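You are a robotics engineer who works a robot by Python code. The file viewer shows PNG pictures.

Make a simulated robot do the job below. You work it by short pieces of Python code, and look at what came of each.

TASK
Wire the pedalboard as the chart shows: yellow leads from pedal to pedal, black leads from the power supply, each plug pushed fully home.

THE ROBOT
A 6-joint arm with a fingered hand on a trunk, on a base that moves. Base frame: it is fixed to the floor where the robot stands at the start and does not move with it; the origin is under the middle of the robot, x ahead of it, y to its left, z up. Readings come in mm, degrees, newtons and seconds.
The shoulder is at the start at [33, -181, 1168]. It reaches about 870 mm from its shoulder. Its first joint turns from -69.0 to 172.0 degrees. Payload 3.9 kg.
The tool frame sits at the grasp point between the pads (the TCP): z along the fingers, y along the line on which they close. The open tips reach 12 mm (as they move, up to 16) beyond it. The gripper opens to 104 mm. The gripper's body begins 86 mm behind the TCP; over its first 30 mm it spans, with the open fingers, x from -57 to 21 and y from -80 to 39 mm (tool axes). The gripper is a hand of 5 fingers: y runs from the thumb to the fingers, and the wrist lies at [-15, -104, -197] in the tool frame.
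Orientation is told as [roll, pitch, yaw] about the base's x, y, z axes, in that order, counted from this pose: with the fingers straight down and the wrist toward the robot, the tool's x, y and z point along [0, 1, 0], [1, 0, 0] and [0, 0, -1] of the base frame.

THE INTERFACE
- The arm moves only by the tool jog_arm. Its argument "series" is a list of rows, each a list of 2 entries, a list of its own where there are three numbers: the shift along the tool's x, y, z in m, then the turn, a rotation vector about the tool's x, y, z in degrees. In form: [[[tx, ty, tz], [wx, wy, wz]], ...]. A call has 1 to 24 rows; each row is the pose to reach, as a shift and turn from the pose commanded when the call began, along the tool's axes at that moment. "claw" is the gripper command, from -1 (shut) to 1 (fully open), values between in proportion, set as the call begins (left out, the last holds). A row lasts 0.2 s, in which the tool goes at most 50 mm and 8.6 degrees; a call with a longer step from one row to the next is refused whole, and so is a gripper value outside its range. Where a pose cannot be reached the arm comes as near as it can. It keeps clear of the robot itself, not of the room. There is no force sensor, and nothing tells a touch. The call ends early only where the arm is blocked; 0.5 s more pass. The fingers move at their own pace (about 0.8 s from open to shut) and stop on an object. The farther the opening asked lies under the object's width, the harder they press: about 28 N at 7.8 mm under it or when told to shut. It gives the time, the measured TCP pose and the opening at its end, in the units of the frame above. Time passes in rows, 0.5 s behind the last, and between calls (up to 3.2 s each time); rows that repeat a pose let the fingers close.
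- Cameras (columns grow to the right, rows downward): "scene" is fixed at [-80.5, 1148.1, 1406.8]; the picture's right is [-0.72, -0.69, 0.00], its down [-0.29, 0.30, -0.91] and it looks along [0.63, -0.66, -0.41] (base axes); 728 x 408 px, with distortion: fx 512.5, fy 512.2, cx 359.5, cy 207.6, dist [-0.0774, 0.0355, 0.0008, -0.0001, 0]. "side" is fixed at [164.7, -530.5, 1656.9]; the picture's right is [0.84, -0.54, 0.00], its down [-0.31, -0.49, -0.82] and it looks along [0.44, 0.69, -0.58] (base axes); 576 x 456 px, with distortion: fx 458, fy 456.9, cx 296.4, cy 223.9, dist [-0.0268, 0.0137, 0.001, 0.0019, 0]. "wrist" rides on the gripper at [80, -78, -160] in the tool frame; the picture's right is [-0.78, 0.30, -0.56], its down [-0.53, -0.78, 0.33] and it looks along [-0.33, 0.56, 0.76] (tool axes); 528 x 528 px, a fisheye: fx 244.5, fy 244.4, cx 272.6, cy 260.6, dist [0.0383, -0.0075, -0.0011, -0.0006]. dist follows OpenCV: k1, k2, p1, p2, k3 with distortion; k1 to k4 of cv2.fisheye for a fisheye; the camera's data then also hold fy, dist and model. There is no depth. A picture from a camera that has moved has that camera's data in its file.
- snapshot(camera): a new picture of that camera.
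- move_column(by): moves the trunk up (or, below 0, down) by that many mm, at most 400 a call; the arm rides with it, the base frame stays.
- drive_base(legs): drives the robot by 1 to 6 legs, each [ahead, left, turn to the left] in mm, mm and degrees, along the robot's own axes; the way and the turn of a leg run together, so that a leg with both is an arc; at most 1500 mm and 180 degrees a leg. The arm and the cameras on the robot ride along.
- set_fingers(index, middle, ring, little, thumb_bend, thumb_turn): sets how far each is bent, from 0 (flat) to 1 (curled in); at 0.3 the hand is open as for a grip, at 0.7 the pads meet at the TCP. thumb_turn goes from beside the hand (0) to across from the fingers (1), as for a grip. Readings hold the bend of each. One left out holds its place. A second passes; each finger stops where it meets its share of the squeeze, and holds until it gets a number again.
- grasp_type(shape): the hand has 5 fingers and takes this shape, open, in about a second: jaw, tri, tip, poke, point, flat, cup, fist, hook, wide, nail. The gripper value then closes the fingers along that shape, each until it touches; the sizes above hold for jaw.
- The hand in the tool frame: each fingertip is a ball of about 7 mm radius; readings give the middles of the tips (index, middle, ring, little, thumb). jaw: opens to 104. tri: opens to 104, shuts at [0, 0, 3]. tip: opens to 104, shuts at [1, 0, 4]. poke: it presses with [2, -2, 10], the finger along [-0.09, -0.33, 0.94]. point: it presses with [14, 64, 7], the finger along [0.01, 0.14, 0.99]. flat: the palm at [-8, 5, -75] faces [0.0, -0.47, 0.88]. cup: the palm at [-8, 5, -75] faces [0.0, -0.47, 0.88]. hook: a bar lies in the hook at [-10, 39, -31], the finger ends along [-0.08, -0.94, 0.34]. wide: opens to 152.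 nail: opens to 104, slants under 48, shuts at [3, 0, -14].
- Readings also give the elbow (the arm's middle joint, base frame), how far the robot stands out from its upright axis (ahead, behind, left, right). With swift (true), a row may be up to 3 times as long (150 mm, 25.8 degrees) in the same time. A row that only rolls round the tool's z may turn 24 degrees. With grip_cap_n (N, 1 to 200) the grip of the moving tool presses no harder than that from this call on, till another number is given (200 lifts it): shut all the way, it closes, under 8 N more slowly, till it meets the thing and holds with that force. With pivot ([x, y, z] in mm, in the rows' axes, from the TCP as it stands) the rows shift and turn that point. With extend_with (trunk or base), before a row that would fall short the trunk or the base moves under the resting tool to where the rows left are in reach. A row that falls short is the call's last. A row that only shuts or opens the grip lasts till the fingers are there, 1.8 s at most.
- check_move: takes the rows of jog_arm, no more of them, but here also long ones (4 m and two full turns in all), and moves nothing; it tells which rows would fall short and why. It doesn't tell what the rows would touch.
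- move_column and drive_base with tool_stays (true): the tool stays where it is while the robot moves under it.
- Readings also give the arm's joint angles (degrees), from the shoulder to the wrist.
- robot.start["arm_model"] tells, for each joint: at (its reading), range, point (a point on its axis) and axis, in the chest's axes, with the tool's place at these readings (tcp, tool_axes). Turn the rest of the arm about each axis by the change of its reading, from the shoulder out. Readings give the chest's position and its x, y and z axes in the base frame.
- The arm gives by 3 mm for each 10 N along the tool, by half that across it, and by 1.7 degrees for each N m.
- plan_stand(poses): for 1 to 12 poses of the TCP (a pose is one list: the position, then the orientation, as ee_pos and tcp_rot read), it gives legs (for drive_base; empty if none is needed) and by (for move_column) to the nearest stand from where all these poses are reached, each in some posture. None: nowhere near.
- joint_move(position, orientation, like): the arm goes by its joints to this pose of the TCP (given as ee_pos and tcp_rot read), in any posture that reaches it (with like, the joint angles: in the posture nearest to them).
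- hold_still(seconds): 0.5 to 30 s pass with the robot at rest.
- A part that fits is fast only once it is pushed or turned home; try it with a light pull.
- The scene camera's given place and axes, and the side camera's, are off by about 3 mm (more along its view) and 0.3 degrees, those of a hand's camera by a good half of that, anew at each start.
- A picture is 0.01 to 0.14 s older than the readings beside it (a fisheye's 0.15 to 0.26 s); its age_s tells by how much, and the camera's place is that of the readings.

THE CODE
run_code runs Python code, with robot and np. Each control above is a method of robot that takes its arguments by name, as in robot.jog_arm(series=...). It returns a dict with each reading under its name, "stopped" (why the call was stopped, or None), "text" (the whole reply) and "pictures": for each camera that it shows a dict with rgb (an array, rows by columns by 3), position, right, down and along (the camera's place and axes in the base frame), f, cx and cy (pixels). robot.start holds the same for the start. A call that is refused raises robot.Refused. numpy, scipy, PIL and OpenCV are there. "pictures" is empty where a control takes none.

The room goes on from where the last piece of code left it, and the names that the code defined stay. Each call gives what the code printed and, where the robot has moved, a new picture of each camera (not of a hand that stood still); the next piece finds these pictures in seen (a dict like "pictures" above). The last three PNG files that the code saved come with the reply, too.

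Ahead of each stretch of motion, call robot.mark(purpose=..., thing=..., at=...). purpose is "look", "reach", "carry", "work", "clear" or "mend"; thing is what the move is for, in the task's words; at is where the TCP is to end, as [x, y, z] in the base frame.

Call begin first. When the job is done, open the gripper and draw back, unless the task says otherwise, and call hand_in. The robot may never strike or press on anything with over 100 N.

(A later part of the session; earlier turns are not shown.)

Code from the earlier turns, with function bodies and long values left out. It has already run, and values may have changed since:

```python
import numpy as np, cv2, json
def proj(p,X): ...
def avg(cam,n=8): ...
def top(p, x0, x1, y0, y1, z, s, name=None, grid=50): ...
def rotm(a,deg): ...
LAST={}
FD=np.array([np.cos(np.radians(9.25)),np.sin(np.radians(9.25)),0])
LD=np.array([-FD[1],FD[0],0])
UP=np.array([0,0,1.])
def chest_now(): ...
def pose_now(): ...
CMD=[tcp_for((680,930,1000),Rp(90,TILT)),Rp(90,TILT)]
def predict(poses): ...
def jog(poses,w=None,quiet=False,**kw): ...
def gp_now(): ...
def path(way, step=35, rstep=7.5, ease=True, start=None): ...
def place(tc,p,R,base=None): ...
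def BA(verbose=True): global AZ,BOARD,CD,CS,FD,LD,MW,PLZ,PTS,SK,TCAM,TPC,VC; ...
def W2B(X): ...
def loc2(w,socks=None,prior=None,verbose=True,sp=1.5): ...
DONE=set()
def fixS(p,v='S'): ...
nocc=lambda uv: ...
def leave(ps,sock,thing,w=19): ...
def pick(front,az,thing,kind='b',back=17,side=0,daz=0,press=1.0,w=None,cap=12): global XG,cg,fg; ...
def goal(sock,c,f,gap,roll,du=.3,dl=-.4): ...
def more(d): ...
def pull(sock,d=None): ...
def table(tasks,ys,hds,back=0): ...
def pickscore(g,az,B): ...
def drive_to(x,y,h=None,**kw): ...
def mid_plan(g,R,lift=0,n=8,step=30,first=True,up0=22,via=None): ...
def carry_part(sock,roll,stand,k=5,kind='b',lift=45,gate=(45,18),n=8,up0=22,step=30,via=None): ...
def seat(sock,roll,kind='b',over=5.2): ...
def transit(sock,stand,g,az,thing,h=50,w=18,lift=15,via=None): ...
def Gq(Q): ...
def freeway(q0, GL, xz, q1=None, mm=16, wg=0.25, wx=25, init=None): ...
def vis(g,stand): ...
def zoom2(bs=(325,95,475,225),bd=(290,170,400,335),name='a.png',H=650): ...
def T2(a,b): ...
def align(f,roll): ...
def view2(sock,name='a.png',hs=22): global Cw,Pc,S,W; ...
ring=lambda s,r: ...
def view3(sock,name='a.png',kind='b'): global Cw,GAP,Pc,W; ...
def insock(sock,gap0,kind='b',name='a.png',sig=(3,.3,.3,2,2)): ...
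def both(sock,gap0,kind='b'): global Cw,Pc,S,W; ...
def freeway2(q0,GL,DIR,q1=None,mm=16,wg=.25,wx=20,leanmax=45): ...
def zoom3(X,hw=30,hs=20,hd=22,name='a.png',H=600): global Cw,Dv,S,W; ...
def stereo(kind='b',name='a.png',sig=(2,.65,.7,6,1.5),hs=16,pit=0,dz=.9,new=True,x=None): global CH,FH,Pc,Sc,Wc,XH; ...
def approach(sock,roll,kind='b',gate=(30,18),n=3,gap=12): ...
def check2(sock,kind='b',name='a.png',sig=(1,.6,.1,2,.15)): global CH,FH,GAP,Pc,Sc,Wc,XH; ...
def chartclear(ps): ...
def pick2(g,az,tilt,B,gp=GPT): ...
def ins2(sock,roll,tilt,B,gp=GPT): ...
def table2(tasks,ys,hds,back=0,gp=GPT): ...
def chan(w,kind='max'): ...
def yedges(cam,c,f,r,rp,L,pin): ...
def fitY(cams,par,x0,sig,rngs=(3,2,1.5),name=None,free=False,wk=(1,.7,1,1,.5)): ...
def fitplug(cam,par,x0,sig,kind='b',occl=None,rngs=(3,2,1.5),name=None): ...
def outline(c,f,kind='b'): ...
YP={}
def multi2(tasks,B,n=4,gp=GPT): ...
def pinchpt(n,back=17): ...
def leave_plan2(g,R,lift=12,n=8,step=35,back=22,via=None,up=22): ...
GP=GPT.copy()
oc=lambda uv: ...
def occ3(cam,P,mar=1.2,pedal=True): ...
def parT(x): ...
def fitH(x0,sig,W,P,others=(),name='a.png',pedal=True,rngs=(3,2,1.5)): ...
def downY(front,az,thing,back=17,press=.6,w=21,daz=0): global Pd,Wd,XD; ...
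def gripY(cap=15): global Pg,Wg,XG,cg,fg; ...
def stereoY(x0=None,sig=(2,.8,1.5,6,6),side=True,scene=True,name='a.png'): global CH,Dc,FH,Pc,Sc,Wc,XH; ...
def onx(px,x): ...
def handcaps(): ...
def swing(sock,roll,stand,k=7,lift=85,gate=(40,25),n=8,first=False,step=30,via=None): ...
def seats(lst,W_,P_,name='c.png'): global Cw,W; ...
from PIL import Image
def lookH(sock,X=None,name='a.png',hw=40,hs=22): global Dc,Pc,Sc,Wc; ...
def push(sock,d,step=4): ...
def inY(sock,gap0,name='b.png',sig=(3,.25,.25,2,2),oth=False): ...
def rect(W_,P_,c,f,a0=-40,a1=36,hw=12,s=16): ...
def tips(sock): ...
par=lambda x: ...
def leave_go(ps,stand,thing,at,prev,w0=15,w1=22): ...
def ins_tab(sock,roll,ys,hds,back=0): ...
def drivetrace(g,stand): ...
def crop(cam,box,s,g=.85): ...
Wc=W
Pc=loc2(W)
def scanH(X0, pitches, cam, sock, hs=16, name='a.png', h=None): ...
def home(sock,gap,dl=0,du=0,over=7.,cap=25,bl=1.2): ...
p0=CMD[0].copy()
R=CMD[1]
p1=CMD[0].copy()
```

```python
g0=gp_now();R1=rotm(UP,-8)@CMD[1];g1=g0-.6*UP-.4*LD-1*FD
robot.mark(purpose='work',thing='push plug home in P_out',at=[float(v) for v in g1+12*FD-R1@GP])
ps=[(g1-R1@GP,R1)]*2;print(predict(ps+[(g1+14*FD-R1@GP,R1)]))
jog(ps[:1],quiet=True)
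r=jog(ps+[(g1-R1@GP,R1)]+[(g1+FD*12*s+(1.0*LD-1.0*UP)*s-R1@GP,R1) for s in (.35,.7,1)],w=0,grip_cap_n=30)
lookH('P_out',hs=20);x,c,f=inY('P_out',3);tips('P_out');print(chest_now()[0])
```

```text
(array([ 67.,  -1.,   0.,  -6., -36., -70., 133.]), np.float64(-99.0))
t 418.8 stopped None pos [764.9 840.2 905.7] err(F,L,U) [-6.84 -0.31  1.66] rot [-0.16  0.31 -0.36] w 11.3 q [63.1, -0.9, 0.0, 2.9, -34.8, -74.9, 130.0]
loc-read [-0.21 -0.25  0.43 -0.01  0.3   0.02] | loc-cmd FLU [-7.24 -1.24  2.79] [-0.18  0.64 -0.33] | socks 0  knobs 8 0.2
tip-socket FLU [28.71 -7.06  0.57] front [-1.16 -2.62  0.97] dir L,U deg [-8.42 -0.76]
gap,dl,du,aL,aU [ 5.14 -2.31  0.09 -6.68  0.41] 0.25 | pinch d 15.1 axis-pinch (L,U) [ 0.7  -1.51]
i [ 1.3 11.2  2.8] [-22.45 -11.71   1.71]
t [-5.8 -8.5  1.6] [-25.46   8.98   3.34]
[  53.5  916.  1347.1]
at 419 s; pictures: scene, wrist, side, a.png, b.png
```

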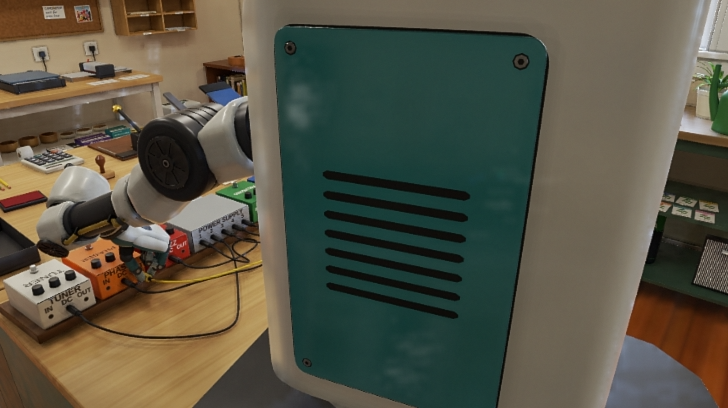

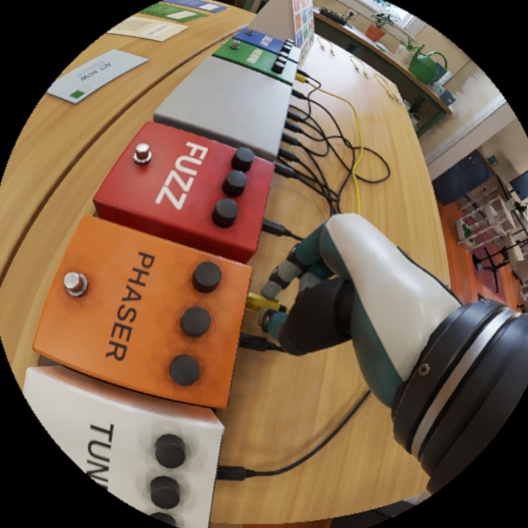

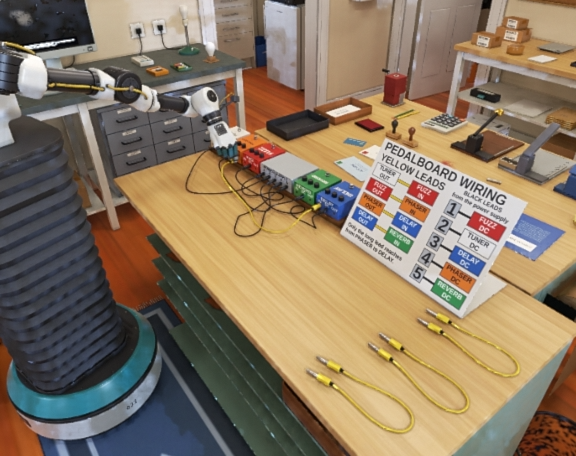

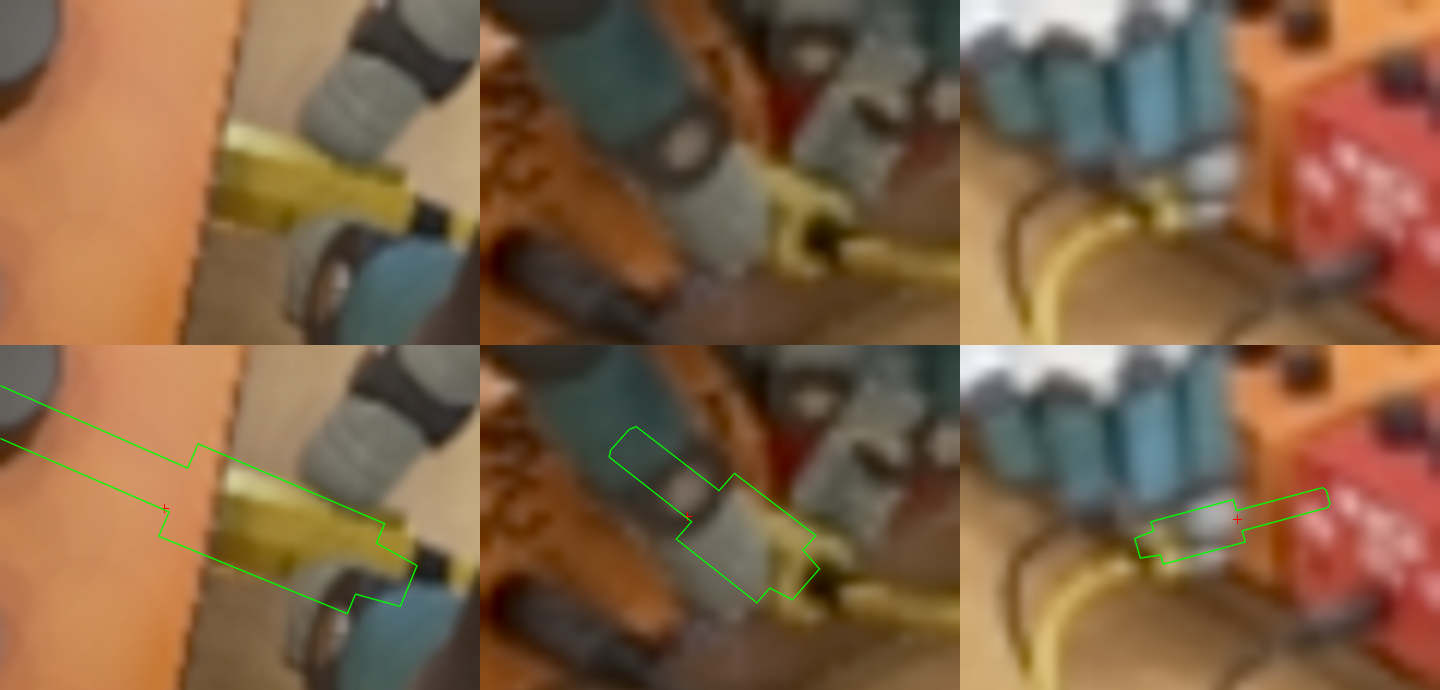

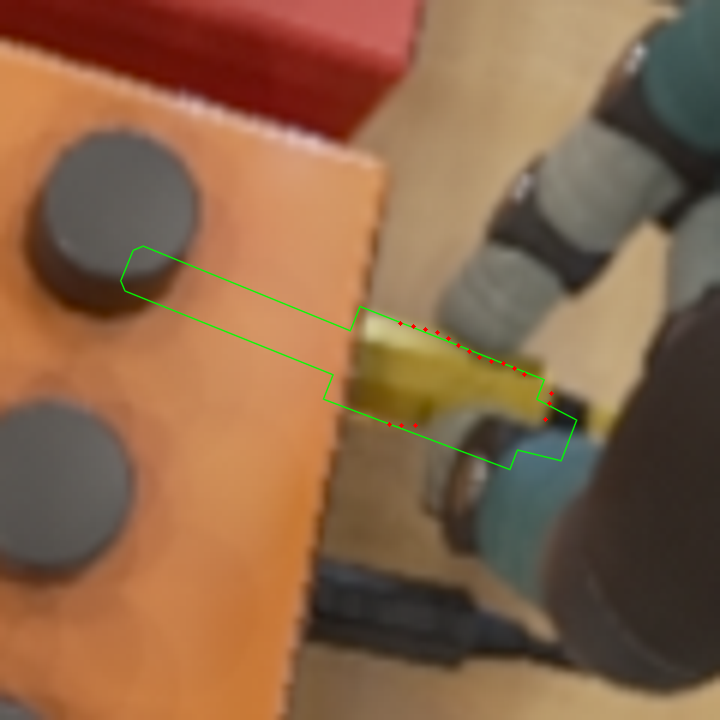

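```python
def ruler(sock,W_=None,P_=None,a0=-46,a1=6,hw=14,s=14):
    W_=Wc if W_ is None else W_;P_=Pc if P_ is None else P_
    cam=place(TCAM,*P_,W_);c=SK[sock];A=np.arange(a0,a1,1/s);Bn=np.arange(hw,-hw,-1/s)
    # plane through the plug's top flat
    X=c+6.2*UP+A[None,:,None]*FD+Bn[:,None,None]*LD
    uv=proj(cam,X.reshape(-1,3)).reshape(X.shape[0],X.shape[1],2).astype(np.float32)
    im=np.clip(255*(np.clip(cv2.remap(W_['f32'],uv[...,0],uv[...,1],cv2.INTER_CUBIC),0,255)/255)**.75,0,255).astype(np.uint8).copy()
    for a in range(a0,a1):
        u=int((a-a0)*s);cv2.line(im,(u,0),(u,8 if a%5 else 20),(255,0,0),1)
        if a%5==0: cv2.putText(im,str(a),(u-10,34),0,.45,(255,0,0),1)
    for a in (0,-27.5): u=int((a-a0)*s);cv2.line(im,(u,40),(u,len(im)),(0,255,0),1)
    return im
Image.fromarray(ruler('P_out')).save('a.png');print(LAST['text'][:1500])
```

```text
time: 418.8
ee_pos: [764.9, 840.2, 905.7]
tcp_rot: [10.6, 5.0, -92.6]
width: 11.3
shape: tip
bend: [0.68, 1.0, 1.0, 1.0, 0.66, 1.0]
fingertips: [[1.3, 11.2, 2.8], [-7.6, -1.9, -57.3], [-24.3, -3.5, -64.9], [-37.1, -5.8, -70.2], [-5.8, -8.5, 1.6]]
joint angles: [63.1, -0.9, 0.0, 2.9, -34.8, -74.9, 130.0]
elbow: [440.9, 873.3, 1221.5]
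joints allow a turn about the tool's z of: [0.0, 0.0]
trunk travel left (down, up): [-445.0, 12.0]
robot x, y, heading: [80.1, 926.1, 20.6]
stands out: [643.0, 306.0, 286.0, 367.0]
chest position: [53.5, 916.0, 1347.1]
chest axes: [[0.9359, 0.3524, -0.0001], [-0.3524, 0.9359, 0.0008], [0.0004, -0.0007, 1.0]]
at 419 s; pictures: a.png
```

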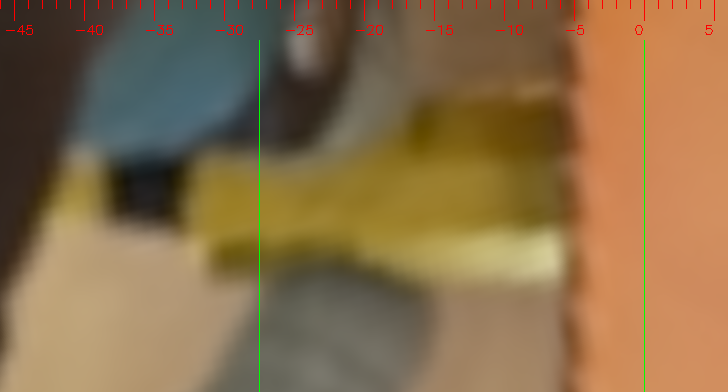

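```python
p0=CMD[0].copy();R=CMD[1];robot.mark(purpose='mend',thing='stand closer to press the plug in P_out',at=[float(v) for v in p0-12*FD])
r=jog([(p0-4*FD-.4*LD,R),(p0-8.5*FD-.6*LD+.5*UP,R)]);print(chest_now()[0],np.array(LAST['fingertips'])[[0,4]].tolist())
p1=CMD[0].copy()
r=jog([(p1,R),(p1-2*FD,R),(p1-4*FD,R)],w=17);print(chest_now()[0])
lookH('P_out',hs=20);tips('P_out');Image.fromarray(ruler('P_out')).save('b.png')
g=gp_now();az=np.degrees(np.arctan2(R[1,0],R[0,0]))
table2([(g,az,10.6),(g+25*FD,az-8,10.6)],np.arange(880,981,20),[18,21,24,27,30])
```

```text
t 419.6 stopped None pos [763.7 839.  905.9] err(F,L,U) [ 0.28 -0.71  1.36] rot [-0.07  0.1  -0.28] w 11.3 q [54.9, -1.1, 0.0, 20.2, -34.1, -82.0, 125.0]
[  55.   915.3 1347.6] [[1.3, 11.2, 2.8], [-2.6, -9.0, 1.4]]
t 421.1 stopped None pos [760.4 838.9 904.9] err(F,L,U) [ 1.01 -0.27  0.36] rot [-0.07  0.1  -0.08] w 19.2 q [52.6, -1.2, 0.0, 24.5, -34.1, -83.5, 123.9]
[  56.4  915.4 1347.7]
loc-read [-0.3   0.32 -1.02  0.02  0.07  0.08] | loc-cmd FLU [ 0.69 -0.68 -0.47] [0.   0.12 0.01] | socks 0  knobs 8 0.17
tip-socket FLU [24.23 -6.8  -1.72] front [-5.67 -2.53 -1.59] dir L,U deg [-8.08 -0.24]
i [ 0.9 14.1  3. ] [-27.84 -14.49  -1.6 ]
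t [ -2.4 -13.3   2.3] [-25.71  12.92   0.94]
[(array([761.11, 839.28, 900.82]), np.float64(-3.2085117683902538), 10.6), (array([785.78, 843.3 , 900.82]), np.float64(-11.208511768390254), 10.6)]
      18 21 24 27 30 |  18 21 24 27 30
 880   6 15 15 13 11 |   .  .  .  .  .
 900  13 17 15 13 10 |   .  .  .  . 11
 920  16 17 15 13 10 |   .  .  .  5 13
 940  17 17 15 13 10 |   .  .  . 11 13
 960  19 17 15 13 10 |   .  .  3 15 13
 980  19 17 15 13 11 |   .  .  9 15 13
at 421 s; pictures: scene, wrist, side, a.png, b.png
```

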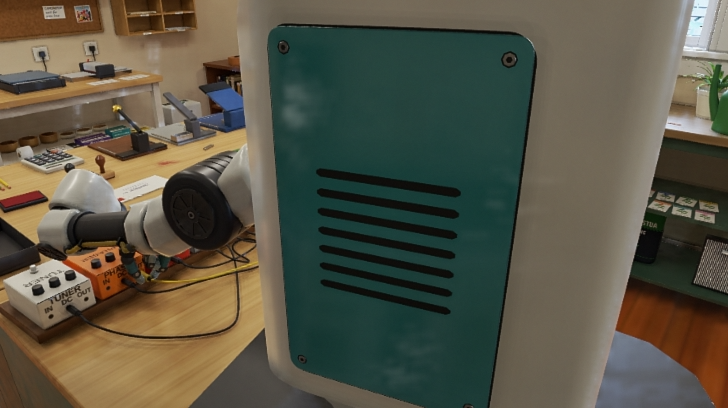

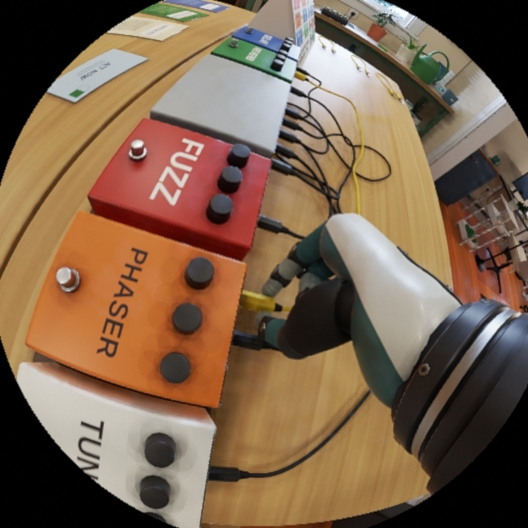

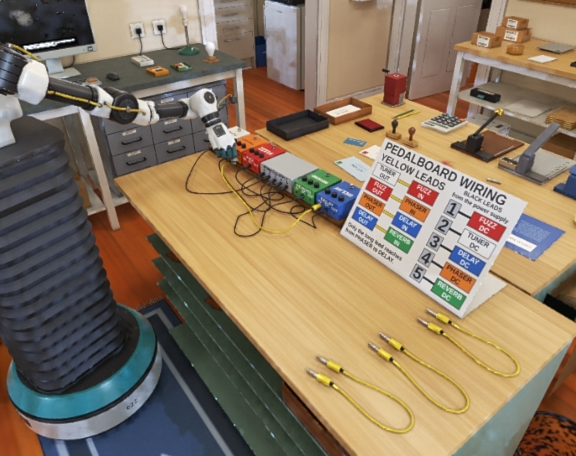

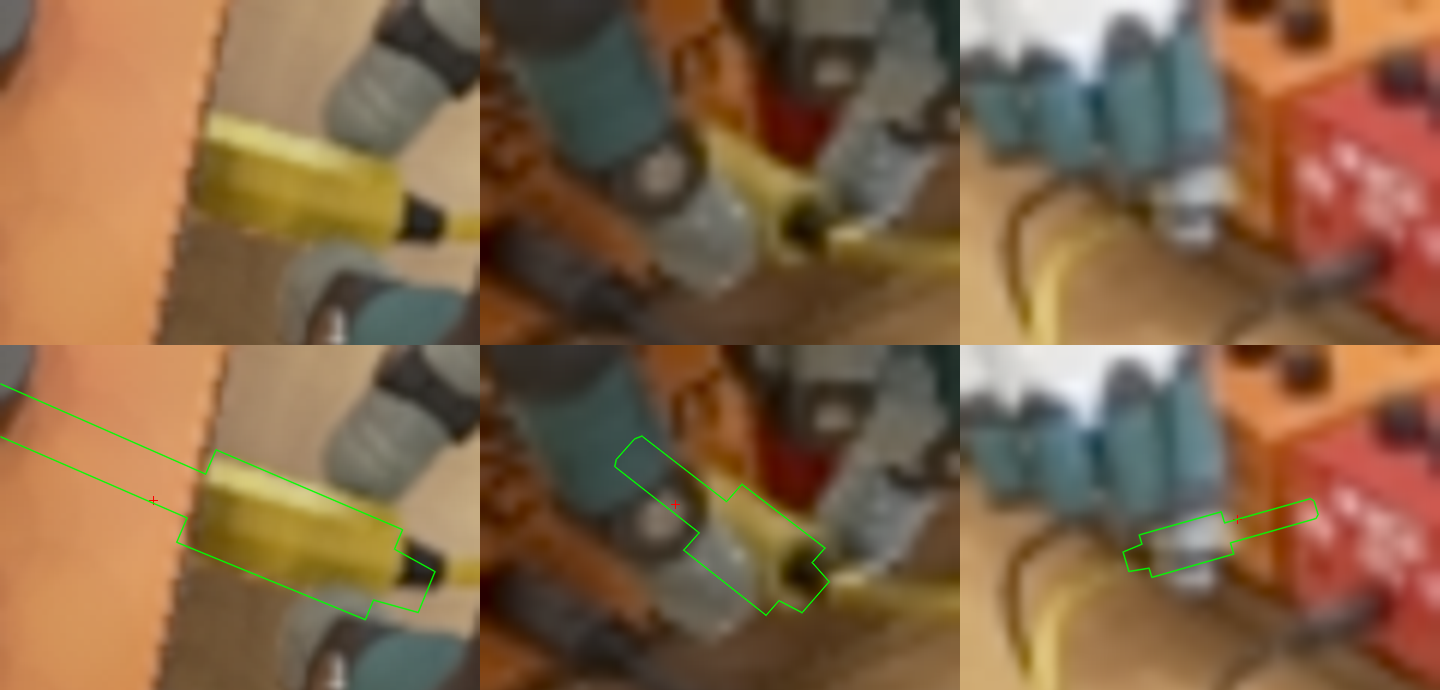

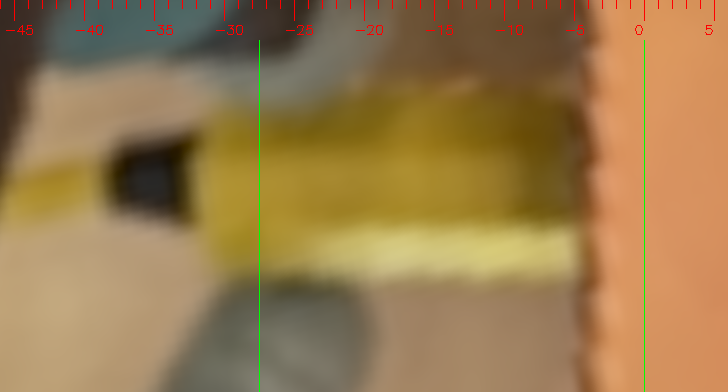

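```python
g0=gp_now();R1=rotm(LD,-6)@CMD[1];print(np.degrees(np.arcsin(R1[2,0])))
g1=g0-13*FD+.8*LD+.2*UP
print(predict([(g1-R1@GP,R1),(g1+22*FD-R1@GP,R1)]))
robot.mark(purpose='work',thing='push plug home in P_out from its rear shoulder',at=[float(v) for v in g1+14*FD-R1@GP])
ps=path([(g1,R1)],step=7,rstep=4,ease=False);jog(ps,w=20)
jog([ps[-1]]*3,w=0,grip_cap_n=20)
lookH('P_out',hs=20);tips('P_out');Image.fromarray(ruler('P_out',a0=-52)).save('b.png');print(chest_now()[0])
```

```text
16.71051906408754
(array([ 48.,  -1.,   0.,  33., -36., -82., 126.]), np.float64(21.0))
t 422.1 stopped None pos [747.1 837.3 903.8] err(F,L,U) [ 1.   -0.51 -0.74] rot [-0.34  0.03 -0.08] w 20.1 q [41.5, -2.1, 0.0, 43.9, -36.4, -85.9, 123.1]
t 423.8 stopped None pos [745.2 836.4 903.4] err(F,L,U) [-1.02 -1.09 -1.14] rot [-0.34  0.03 -0.08] w 1.5 q [41.4, -2.0, 0.0, 44.0, -36.3, -86.1, 122.9]
loc-read [ 0.78  0.37  0.03  0.04 -0.19  0.03] | loc-cmd FLU [-0.01 -1.38 -0.34] [-0.29 -0.12 -0.08] | socks 0  knobs 8 0.17
tip-socket FLU [10.29 -6.77  3.93] front [-19.44  -2.48   0.81] dir L,U deg [-8.15  5.92]
i [1.6 7.4 5.2] [-38.91  -7.92  -2.7 ]
t [-0.7 -8.9  3.7] [-38.43   8.42  -0.22]
[  55.2  915.3 1346.9]
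at 424 s; pictures: scene, wrist, side, a.png, b.png
```

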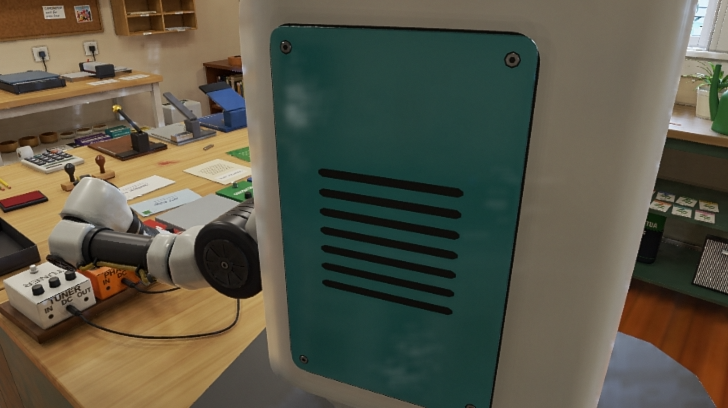

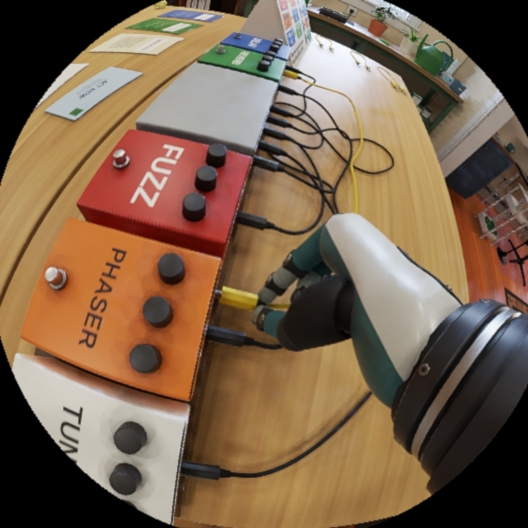

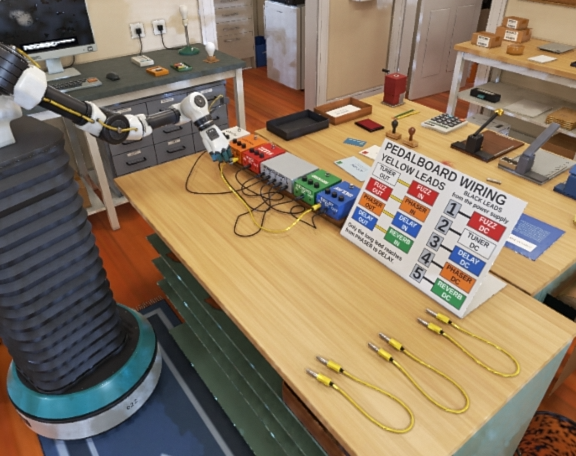

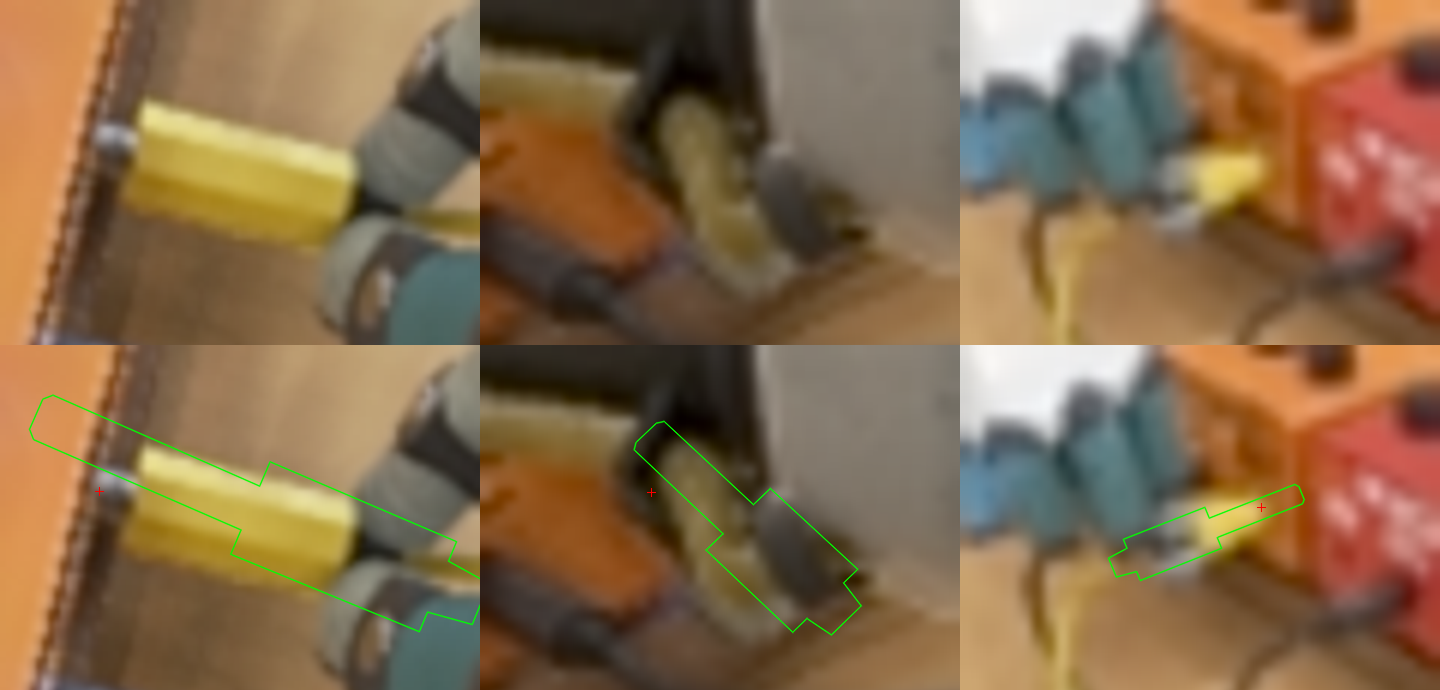

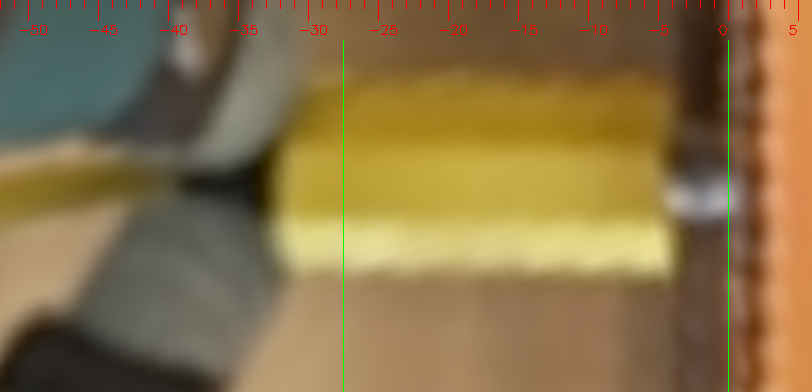

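```python
p0=CMD[0].copy();R=CMD[1]
r=jog([(p0+FD*12.5*s-.5*UP*s,R) for s in (.35,.7,1,1)]);print(chest_now()[0])
lookH('P_out',hs=20);tips('P_out');Image.fromarray(ruler('P_out',a0=-52)).save('b.png')
```

```text
t 424.8 stopped None pos [752.  836.9 903.9] err(F,L,U) [-6.72 -1.69 -0.14] rot [-0.62  0.43 -0.34] w 0.1 q [44.4, -1.8, 0.0, 38.2, -36.2, -84.3, 124.5]
[  52.3  914.6 1347. ]
loc-read [-0.58  1.06 -0.51  0.04 -0.12 -0.05] | loc-cmd FLU [-7.59 -1.4  -0.45] [-0.53  0.32 -0.37] | socks 0  knobs 8 0.15
tip-socket FLU [15.19 -7.04  2.92] front [-14.54  -2.61   0.03] dir L,U deg [-8.41  5.49]
i [1.2 7.  5.1] [-34.39  -7.49  -3.28]
t [-3.3 -6.8  2.6] [-36.65   6.84  -0.78]
at 425 s; pictures: scene, wrist, side, a.png, b.png
```

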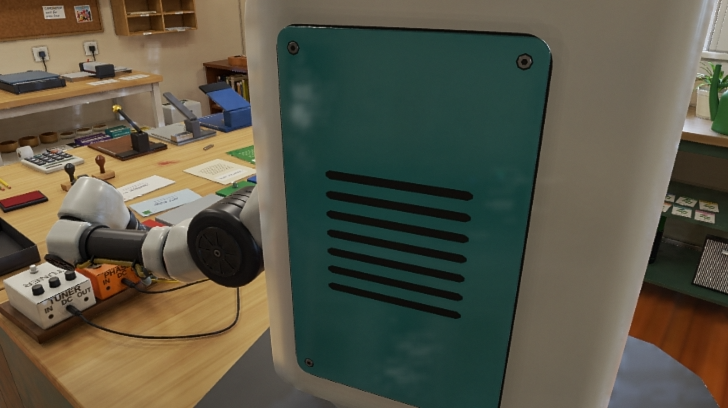

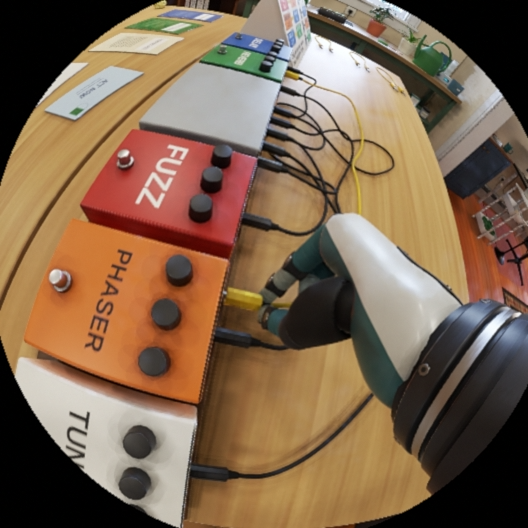

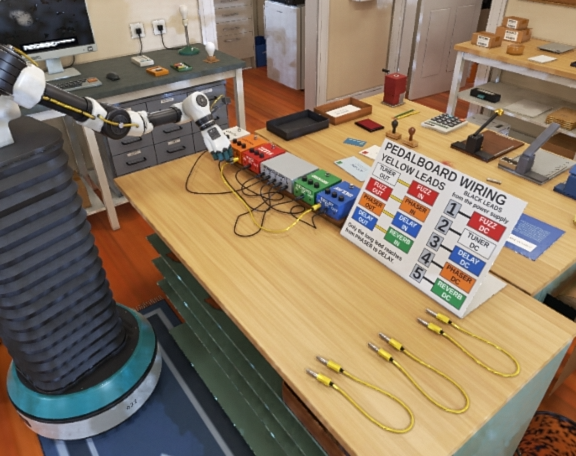

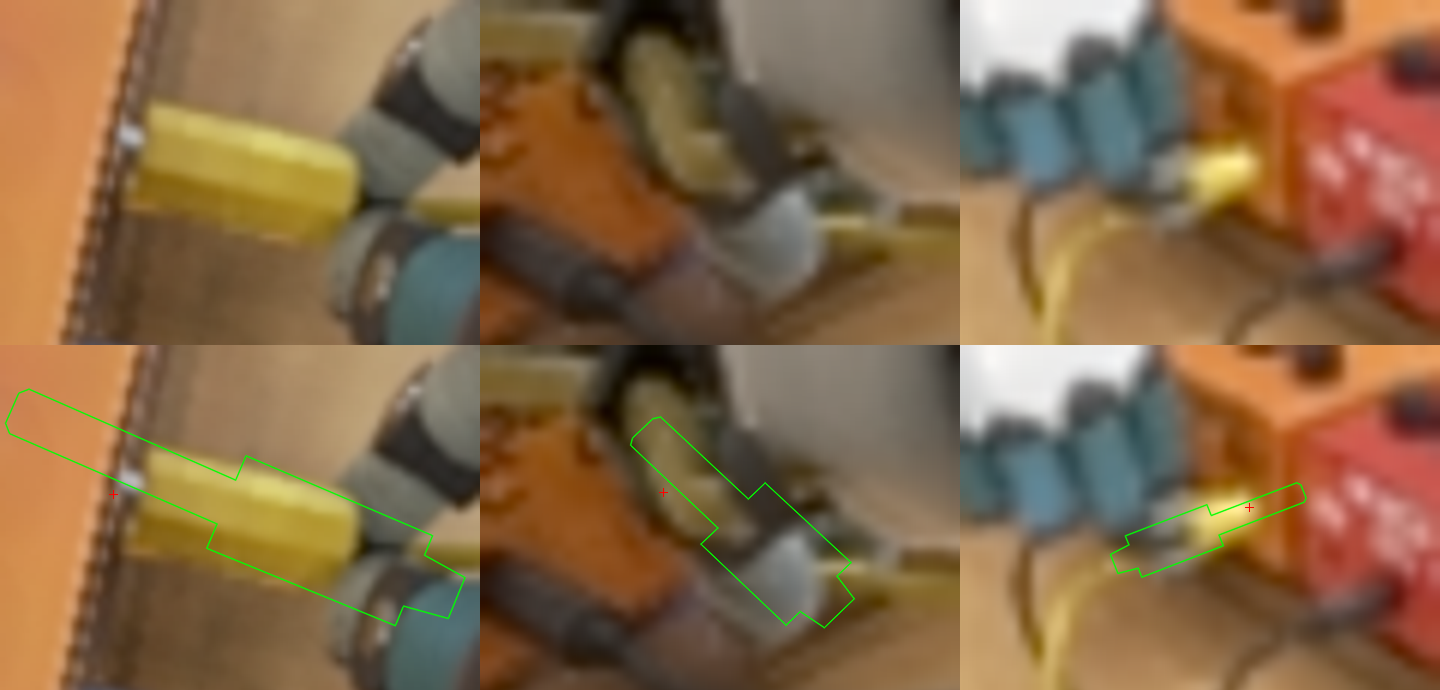

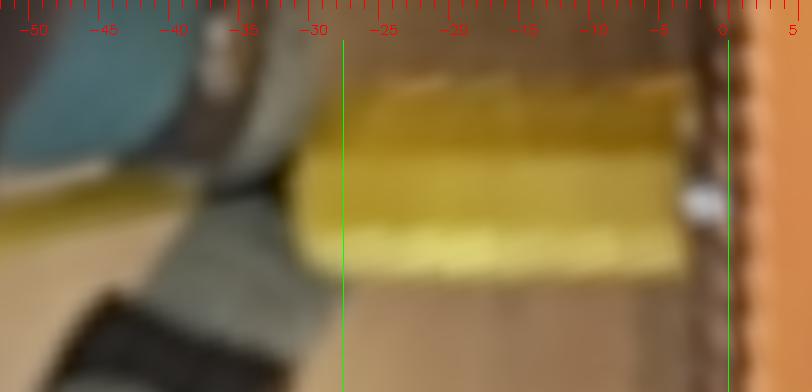

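```python
r=robot.hold_still(seconds=1.0);LAST.clear();LAST.update(r);pn,Rn=pose_now();e=pn-CMD[0];print(np.array([e@FD,e@LD,e[2]]),chest_now()[0])
def quick(sock,name='b.png',a0=-52):
    global Wc,Pc
    Wc=avg('wrist',6);Pc=loc2(Wc);tips(sock);Image.fromarray(ruler(sock,a0=a0)).save(name);print('chest',chest_now()[0])
quick('P_out')
```

```text
[-6.41 -1.64 -0.14] [  52.8  914.7 1347. ]
loc-read [-0.63  1.04 -0.49  0.06 -0.14 -0.02] | loc-cmd FLU [-7.31 -1.38 -0.43] [-0.5   0.32 -0.4 ] | socks 0  knobs 8 0.17
i [1.2 7.  5.1] [-34.11  -7.47  -3.26]
t [-3.3 -6.8  2.6] [-36.37   6.87  -0.75]
chest [  52.8  914.7 1347. ]
at 426 s; pictures: scene, wrist, side, b.png
```

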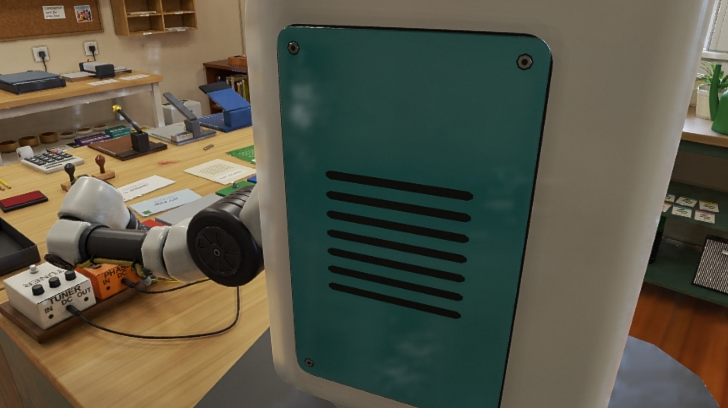

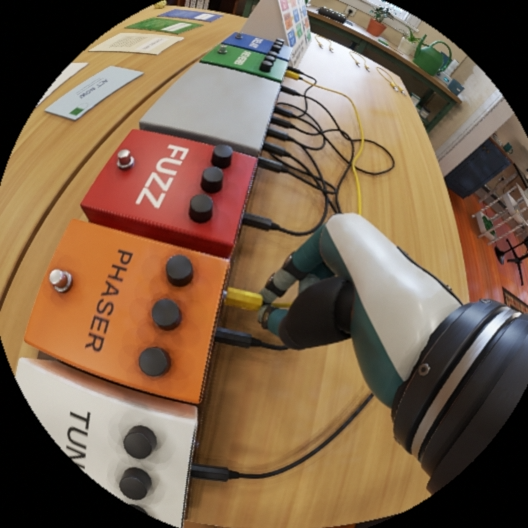

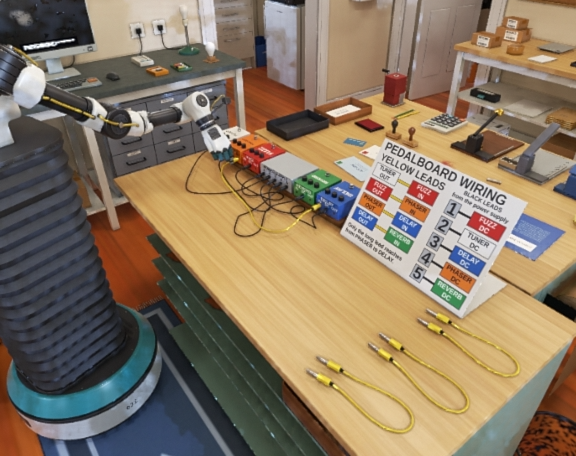

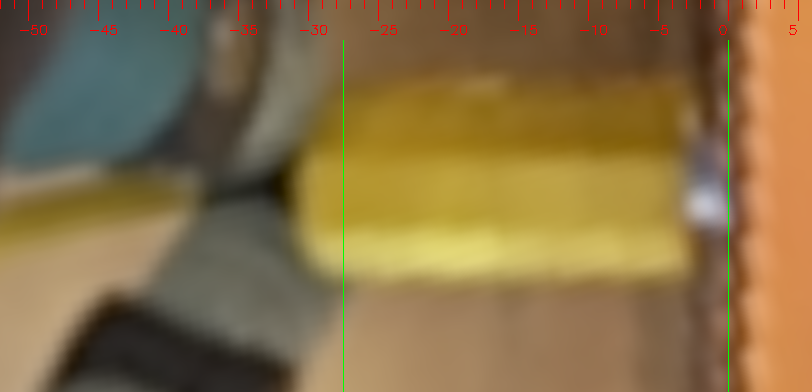

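```python
p0=CMD[0].copy();R=CMD[1]
r=jog([(p0+2.5*UP,R)]);quick('P_out')
```

```text
t 426.5 stopped None pos [754.  839.  904.3] err(F,L,U) [-4.41  0.06 -2.24] rot [-0.32  0.52 -0.32] w 0.1 q [44.7, -1.8, 0.0, 38.0, -36.1, -84.4, 124.4]
loc-read [-0.94 -1.13 -0.95 -0.11 -0.19 -0.04] | loc-cmd FLU [-5.05 -1.54 -2.57] [-0.41  0.25 -0.36] | socks 0  knobs 8 0.14
i [1.2 7.  5.1] [-31.84  -7.62  -2.91]
t [-3.3 -6.8  2.6] [-34.11   6.71  -0.38]
chest [  54.   913.9 1345.5]
at 427 s; pictures: scene, wrist, side, b.png
```

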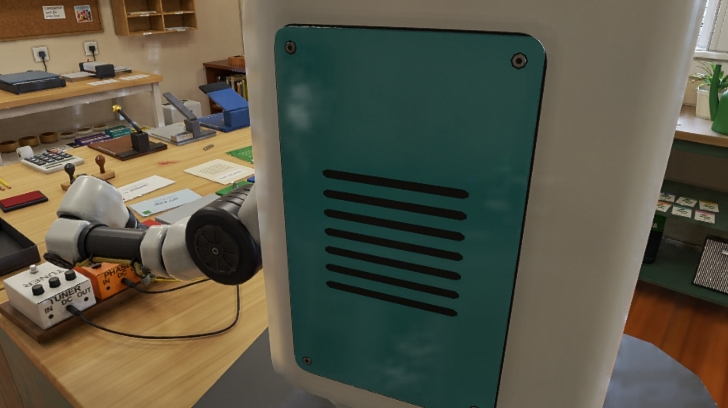

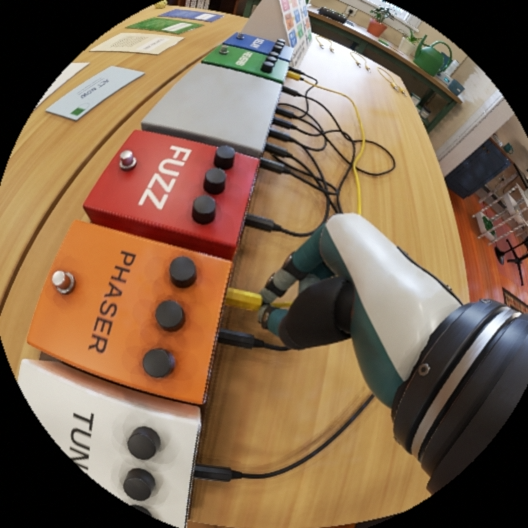

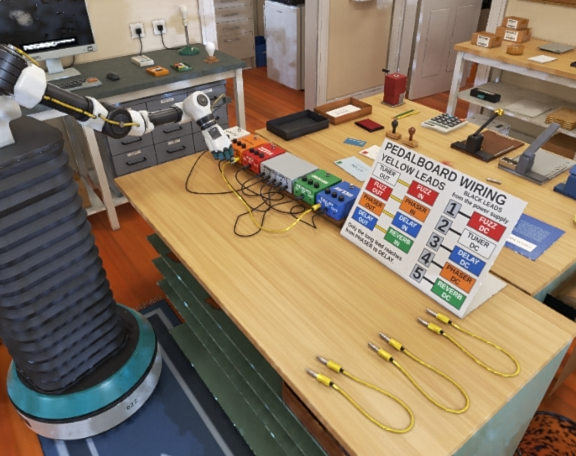

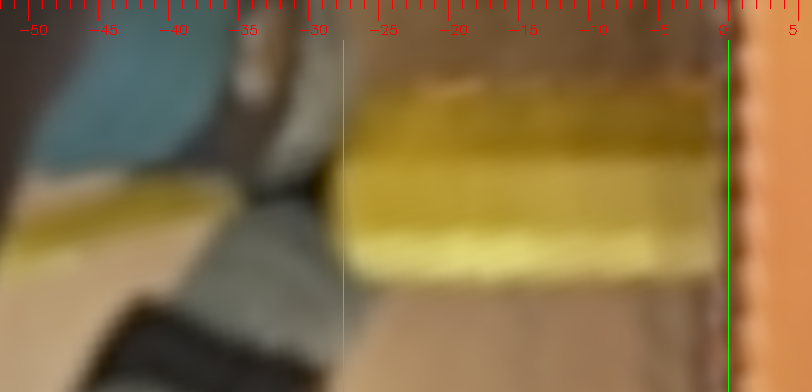

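```python
p0=CMD[0].copy();R=CMD[1]
r=jog([(p0+2.8*FD+.3*UP,R)]);quick('P_out')
```

```text
t 426.9 stopped None pos [754.6 838.  904.8] err(F,L,U) [-6.78 -1.03 -2.04] rot [-0.52  0.53 -0.33] w 0.1 q [45.0, -1.7, 0.0, 37.3, -36.1, -84.2, 124.5]
loc-read [-0.78 -0.54 -0.32  0.03 -0.13  0.04] | loc-cmd FLU [-7.14 -1.46 -2.34] [-0.44  0.37 -0.33] | socks 0  knobs 8 0.15
i [1.2 7.  5.1] [-31.14  -7.54  -2.39]
t [-3.3 -6.8  2.6] [-33.41   6.79   0.14]
chest [  53.5  913.9 1345.5]
at 427 s; pictures: scene, wrist, side, b.png
```

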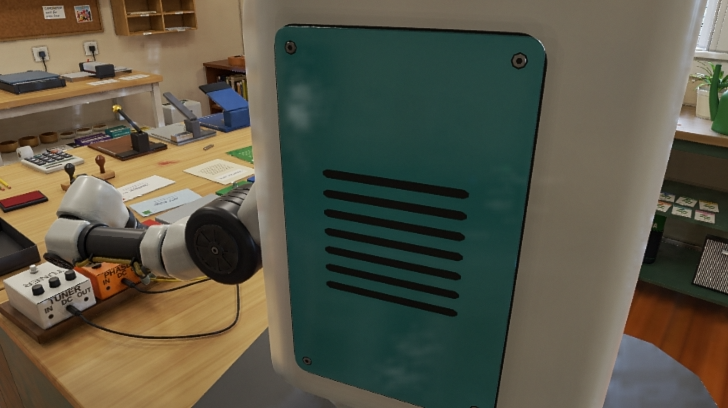

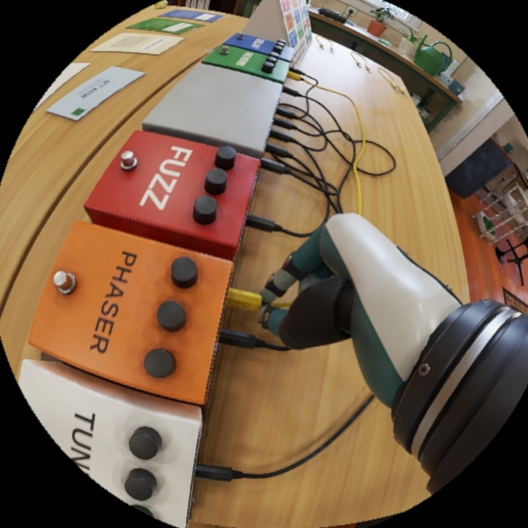

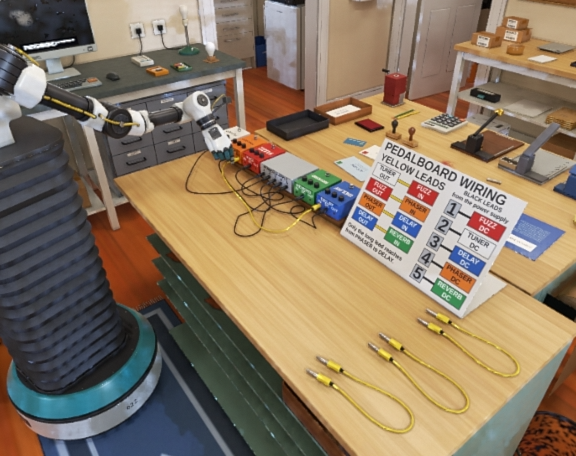

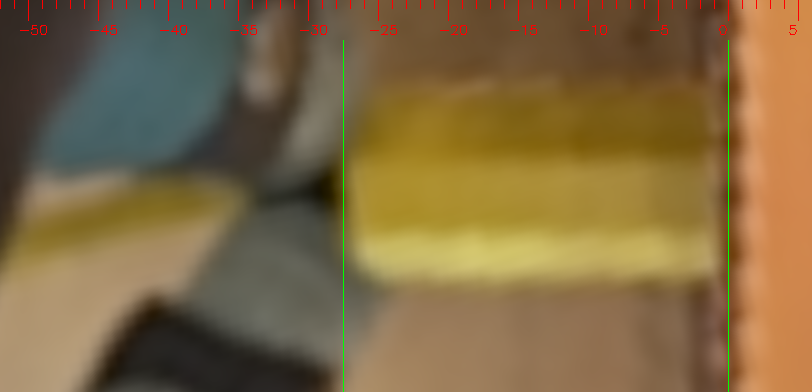

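```python
p0=CMD[0].copy();R=CMD[1];robot.mark(purpose='work',thing='light pull on plug in P_out',at=[float(v) for v in p0-10*FD])
r=jog([(p0-5*FD-.8*UP,R),(p0-10*FD-1.6*UP,R)]);quick('P_out')
```

```text
t 427.5 stopped None pos [752.1 837.9 903.8] err(F,L,U) [ 0.73 -0.72 -1.44] rot [-0.34  0.03 -0.18] w 0.1 q [43.0, -1.9, 0.0, 41.4, -36.2, -85.1, 123.6]
loc-read [ 1.25 -0.13  0.11  0.04 -0.14 -0.06] | loc-cmd FLU [ 2.26 -1.61 -0.63] [-0.28 -0.13 -0.23] | socks 0  knobs 8 0.15
i [1.2 7.  5.1] [-31.68  -7.68  -2.28]
t [-3.  -6.9  1.6] [-34.01   6.63   1.3 ]
chest [  57.4  914.6 1346.7]
at 428 s; pictures: scene, wrist, side, b.png
```

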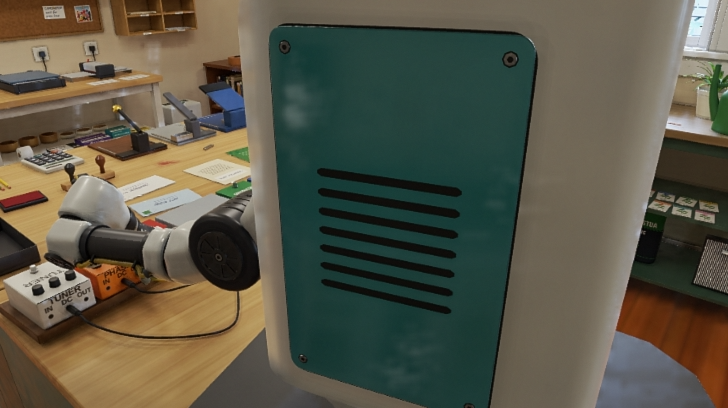

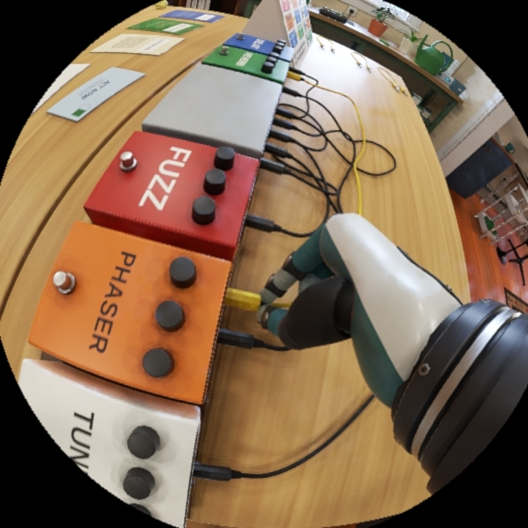

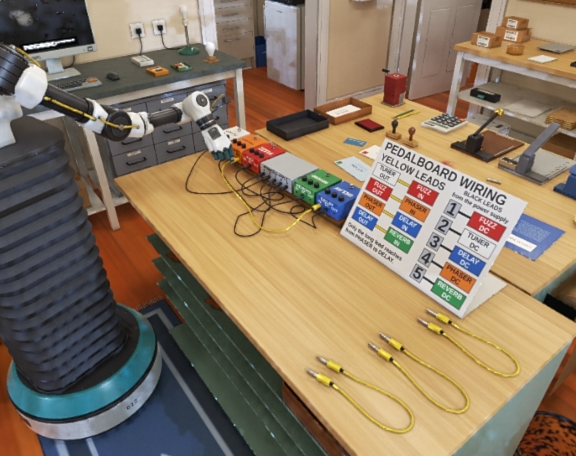

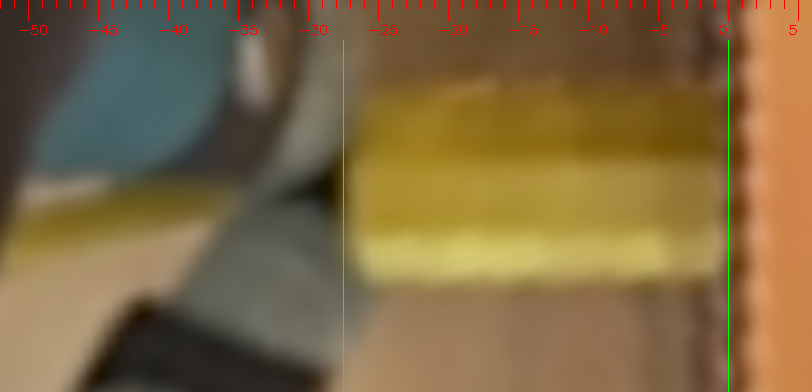

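```python
DONE.add('P_out')
hds=[15,20,25,30,35,40,45,50,55]
table2([(pinchpt(n,18),YP[n][2],10) for n in ('1a','2a','3a')],np.arange(-300,251,50),hds)
table2([('F_in',-3,12),('F_out',5,12),('T_out',5,12),('P_in',-3,12)],np.arange(700,1101,50),[20,25,30,35,40])
print({k:v.round(0).tolist() for k,v in SK.items()},AZ)
```

```text
[(array([810.71, -99.2 , 868.4 ]), np.float64(106.45141676010896), 10), (array([665.37, -94.64, 868.4 ]), np.float64(102.83990450884504), 10), (array([520.51, -76.  , 868.4 ]), np.float64(113.03836501664352), 10)]
      15 20 25 30 35 40 45 50 55 |  15 20 25 30 35 40 45 50 55 |  15 20 25 30 35 40 45 50 55
-300   .  1  6 10 16 21 27 33 39 |   .  .  .  .  .  0  5 11 17 |   .  .  .  .  .  .  .  .  .
-250   1  5 10 16 21 27 33 39 42 |   .  .  .  .  0  6 12 19 24 |   .  .  .  .  .  .  .  .  .
-200   6 11 16 22 28 34 40 41 38 |   .  .  .  2  8 14 21 21 18 |   .  .  .  .  .  .  .  .  .
-150  11 17 23 28 35 41 41 38 27 |   .  0  6 12 18 22 19 17 15 |   .  .  .  .  .  .  .  1  4
-100  18 24 29 36 42 42 38 26  . |   4 10 16 23 21 18 16 15  7 |   .  .  .  .  1  4  3  2  2
 -50  25 30 37 43 44 39 27  .  . |  15 21 23 21 18 17 15  .  . |   .  2  6  4  3  2  2  2  3
   0  31 37 44 42 39 29  7  .  . |  26 25 22 20 18  2  .  .  . |   7  5  4  3  3  4  0  .  .
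  50  38 43 41 38 31 15  .  .  . |  27 24 22 20  .  .  .  .  . |   7  5  5  6  .  .  .  .  .
 100  41 39 37 32 21  .  .  .  . |  28 26 20  .  .  .  .  .  . |   8  9  .  .  .  .  .  .  .
 150  36 35 32 26 12  .  .  .  . |  31 24  .  .  .  .  .  .  . |   .  .  .  .  .  .  .  .  .
 200  30 30 28 22  7  .  .  .  . |  29  7  .  .  .  .  .  .  . |   .  .  .  .  .  .  .  .  .
 250  20 23 23 20  9  .  .  .  . |  21  .  .  .  .  .  .  .  . |   .  .  .  .  .  .  .  .  .
[('F_in', -3, 12), ('F_out', 5, 12), ('T_out', 5, 12), ('P_in', -3, 12)]
      20 25 30 35 40 |  20 25 30 35 40 |  20 25 30 35 40 |  20 25 30 35 40
 700   .  .  .  9 10 |   . 10 15 12  8 |   .  .  .  .  . |   .  .  .  .  .
 750   .  . 12 13  9 |  10 15 14 11  7 |   .  .  .  .  . |   .  .  .  .  .
 800   4 12 15 12  8 |  15 17 14 10  7 |   .  .  .  9 10 |   .  .  . 11 10
 850  12 17 15 11  8 |  20 17 13 10  8 |   .  4  8 12  9 |   .  4 11 12  9
 900  17 19 15 11  8 |  21 17 14 12 10 |   4  8 13 11  7 |   6 11 15 11  8
 950  22 19 15 12  8 |  21 18 16 15 16 |   8 13 13 10  6 |  11 16 15 11  7
1000  23 19 16 13 11 |  23 21 19 20 19 |  14 16 13  9  6 |  16 18 14 11  7
1050  24 21 18 16 16 |  26 24 24 25  1 |  19 16 12  9  6 |  22 18 14 11  8
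1100  27 24 22 21 20 |  23 28 30 19  . |  19 16 13 10  9 |  22 19 15 12 10
{'T_in': [759.0, 1007.0, 902.0], 'T_dc': [764.0, 977.0, 902.0], 'T_out': [769.0, 946.0, 902.0], 'P_in': [776.0, 905.0, 902.0], 'P_dc': [781.0, 874.0, 902.0], 'P_out': [786.0, 843.0, 902.0], 'F_in': [793.0, 802.0, 902.0], 'F_dc': [798.0, 771.0, 902.0], 'F_out': [803.0, 741.0, 902.0], 'R_in': [837.0, 530.0, 902.0], 'R_dc': [842.0, 499.0, 902.0], 'R_out': [847.0, 468.0, 902.0], 'D_in': [854.0, 427.0, 902.0], 'D_dc': [859.0, 396.0, 902.0], 'D_out': [864.0, 366.0, 902.0], 'S1': [811.0, 694.0, 902.0], 'S2': [815.0, 665.0, 902.0], 'S3': [820.0, 635.0, 902.0], 'S4': [825.0, 606.0, 902.0], 'S5': [830.0, 576.0, 902.0]} 9.268614221791752
at 428 s; pictures: none, as the robot has not moved
```

```python
Dc=fixS(avg('side',8),'D');im=top(Dc,380,950,-300,1050,866,1.1,'a.png',grid=100)
```

```text
at 428 s; pictures: a.png
```

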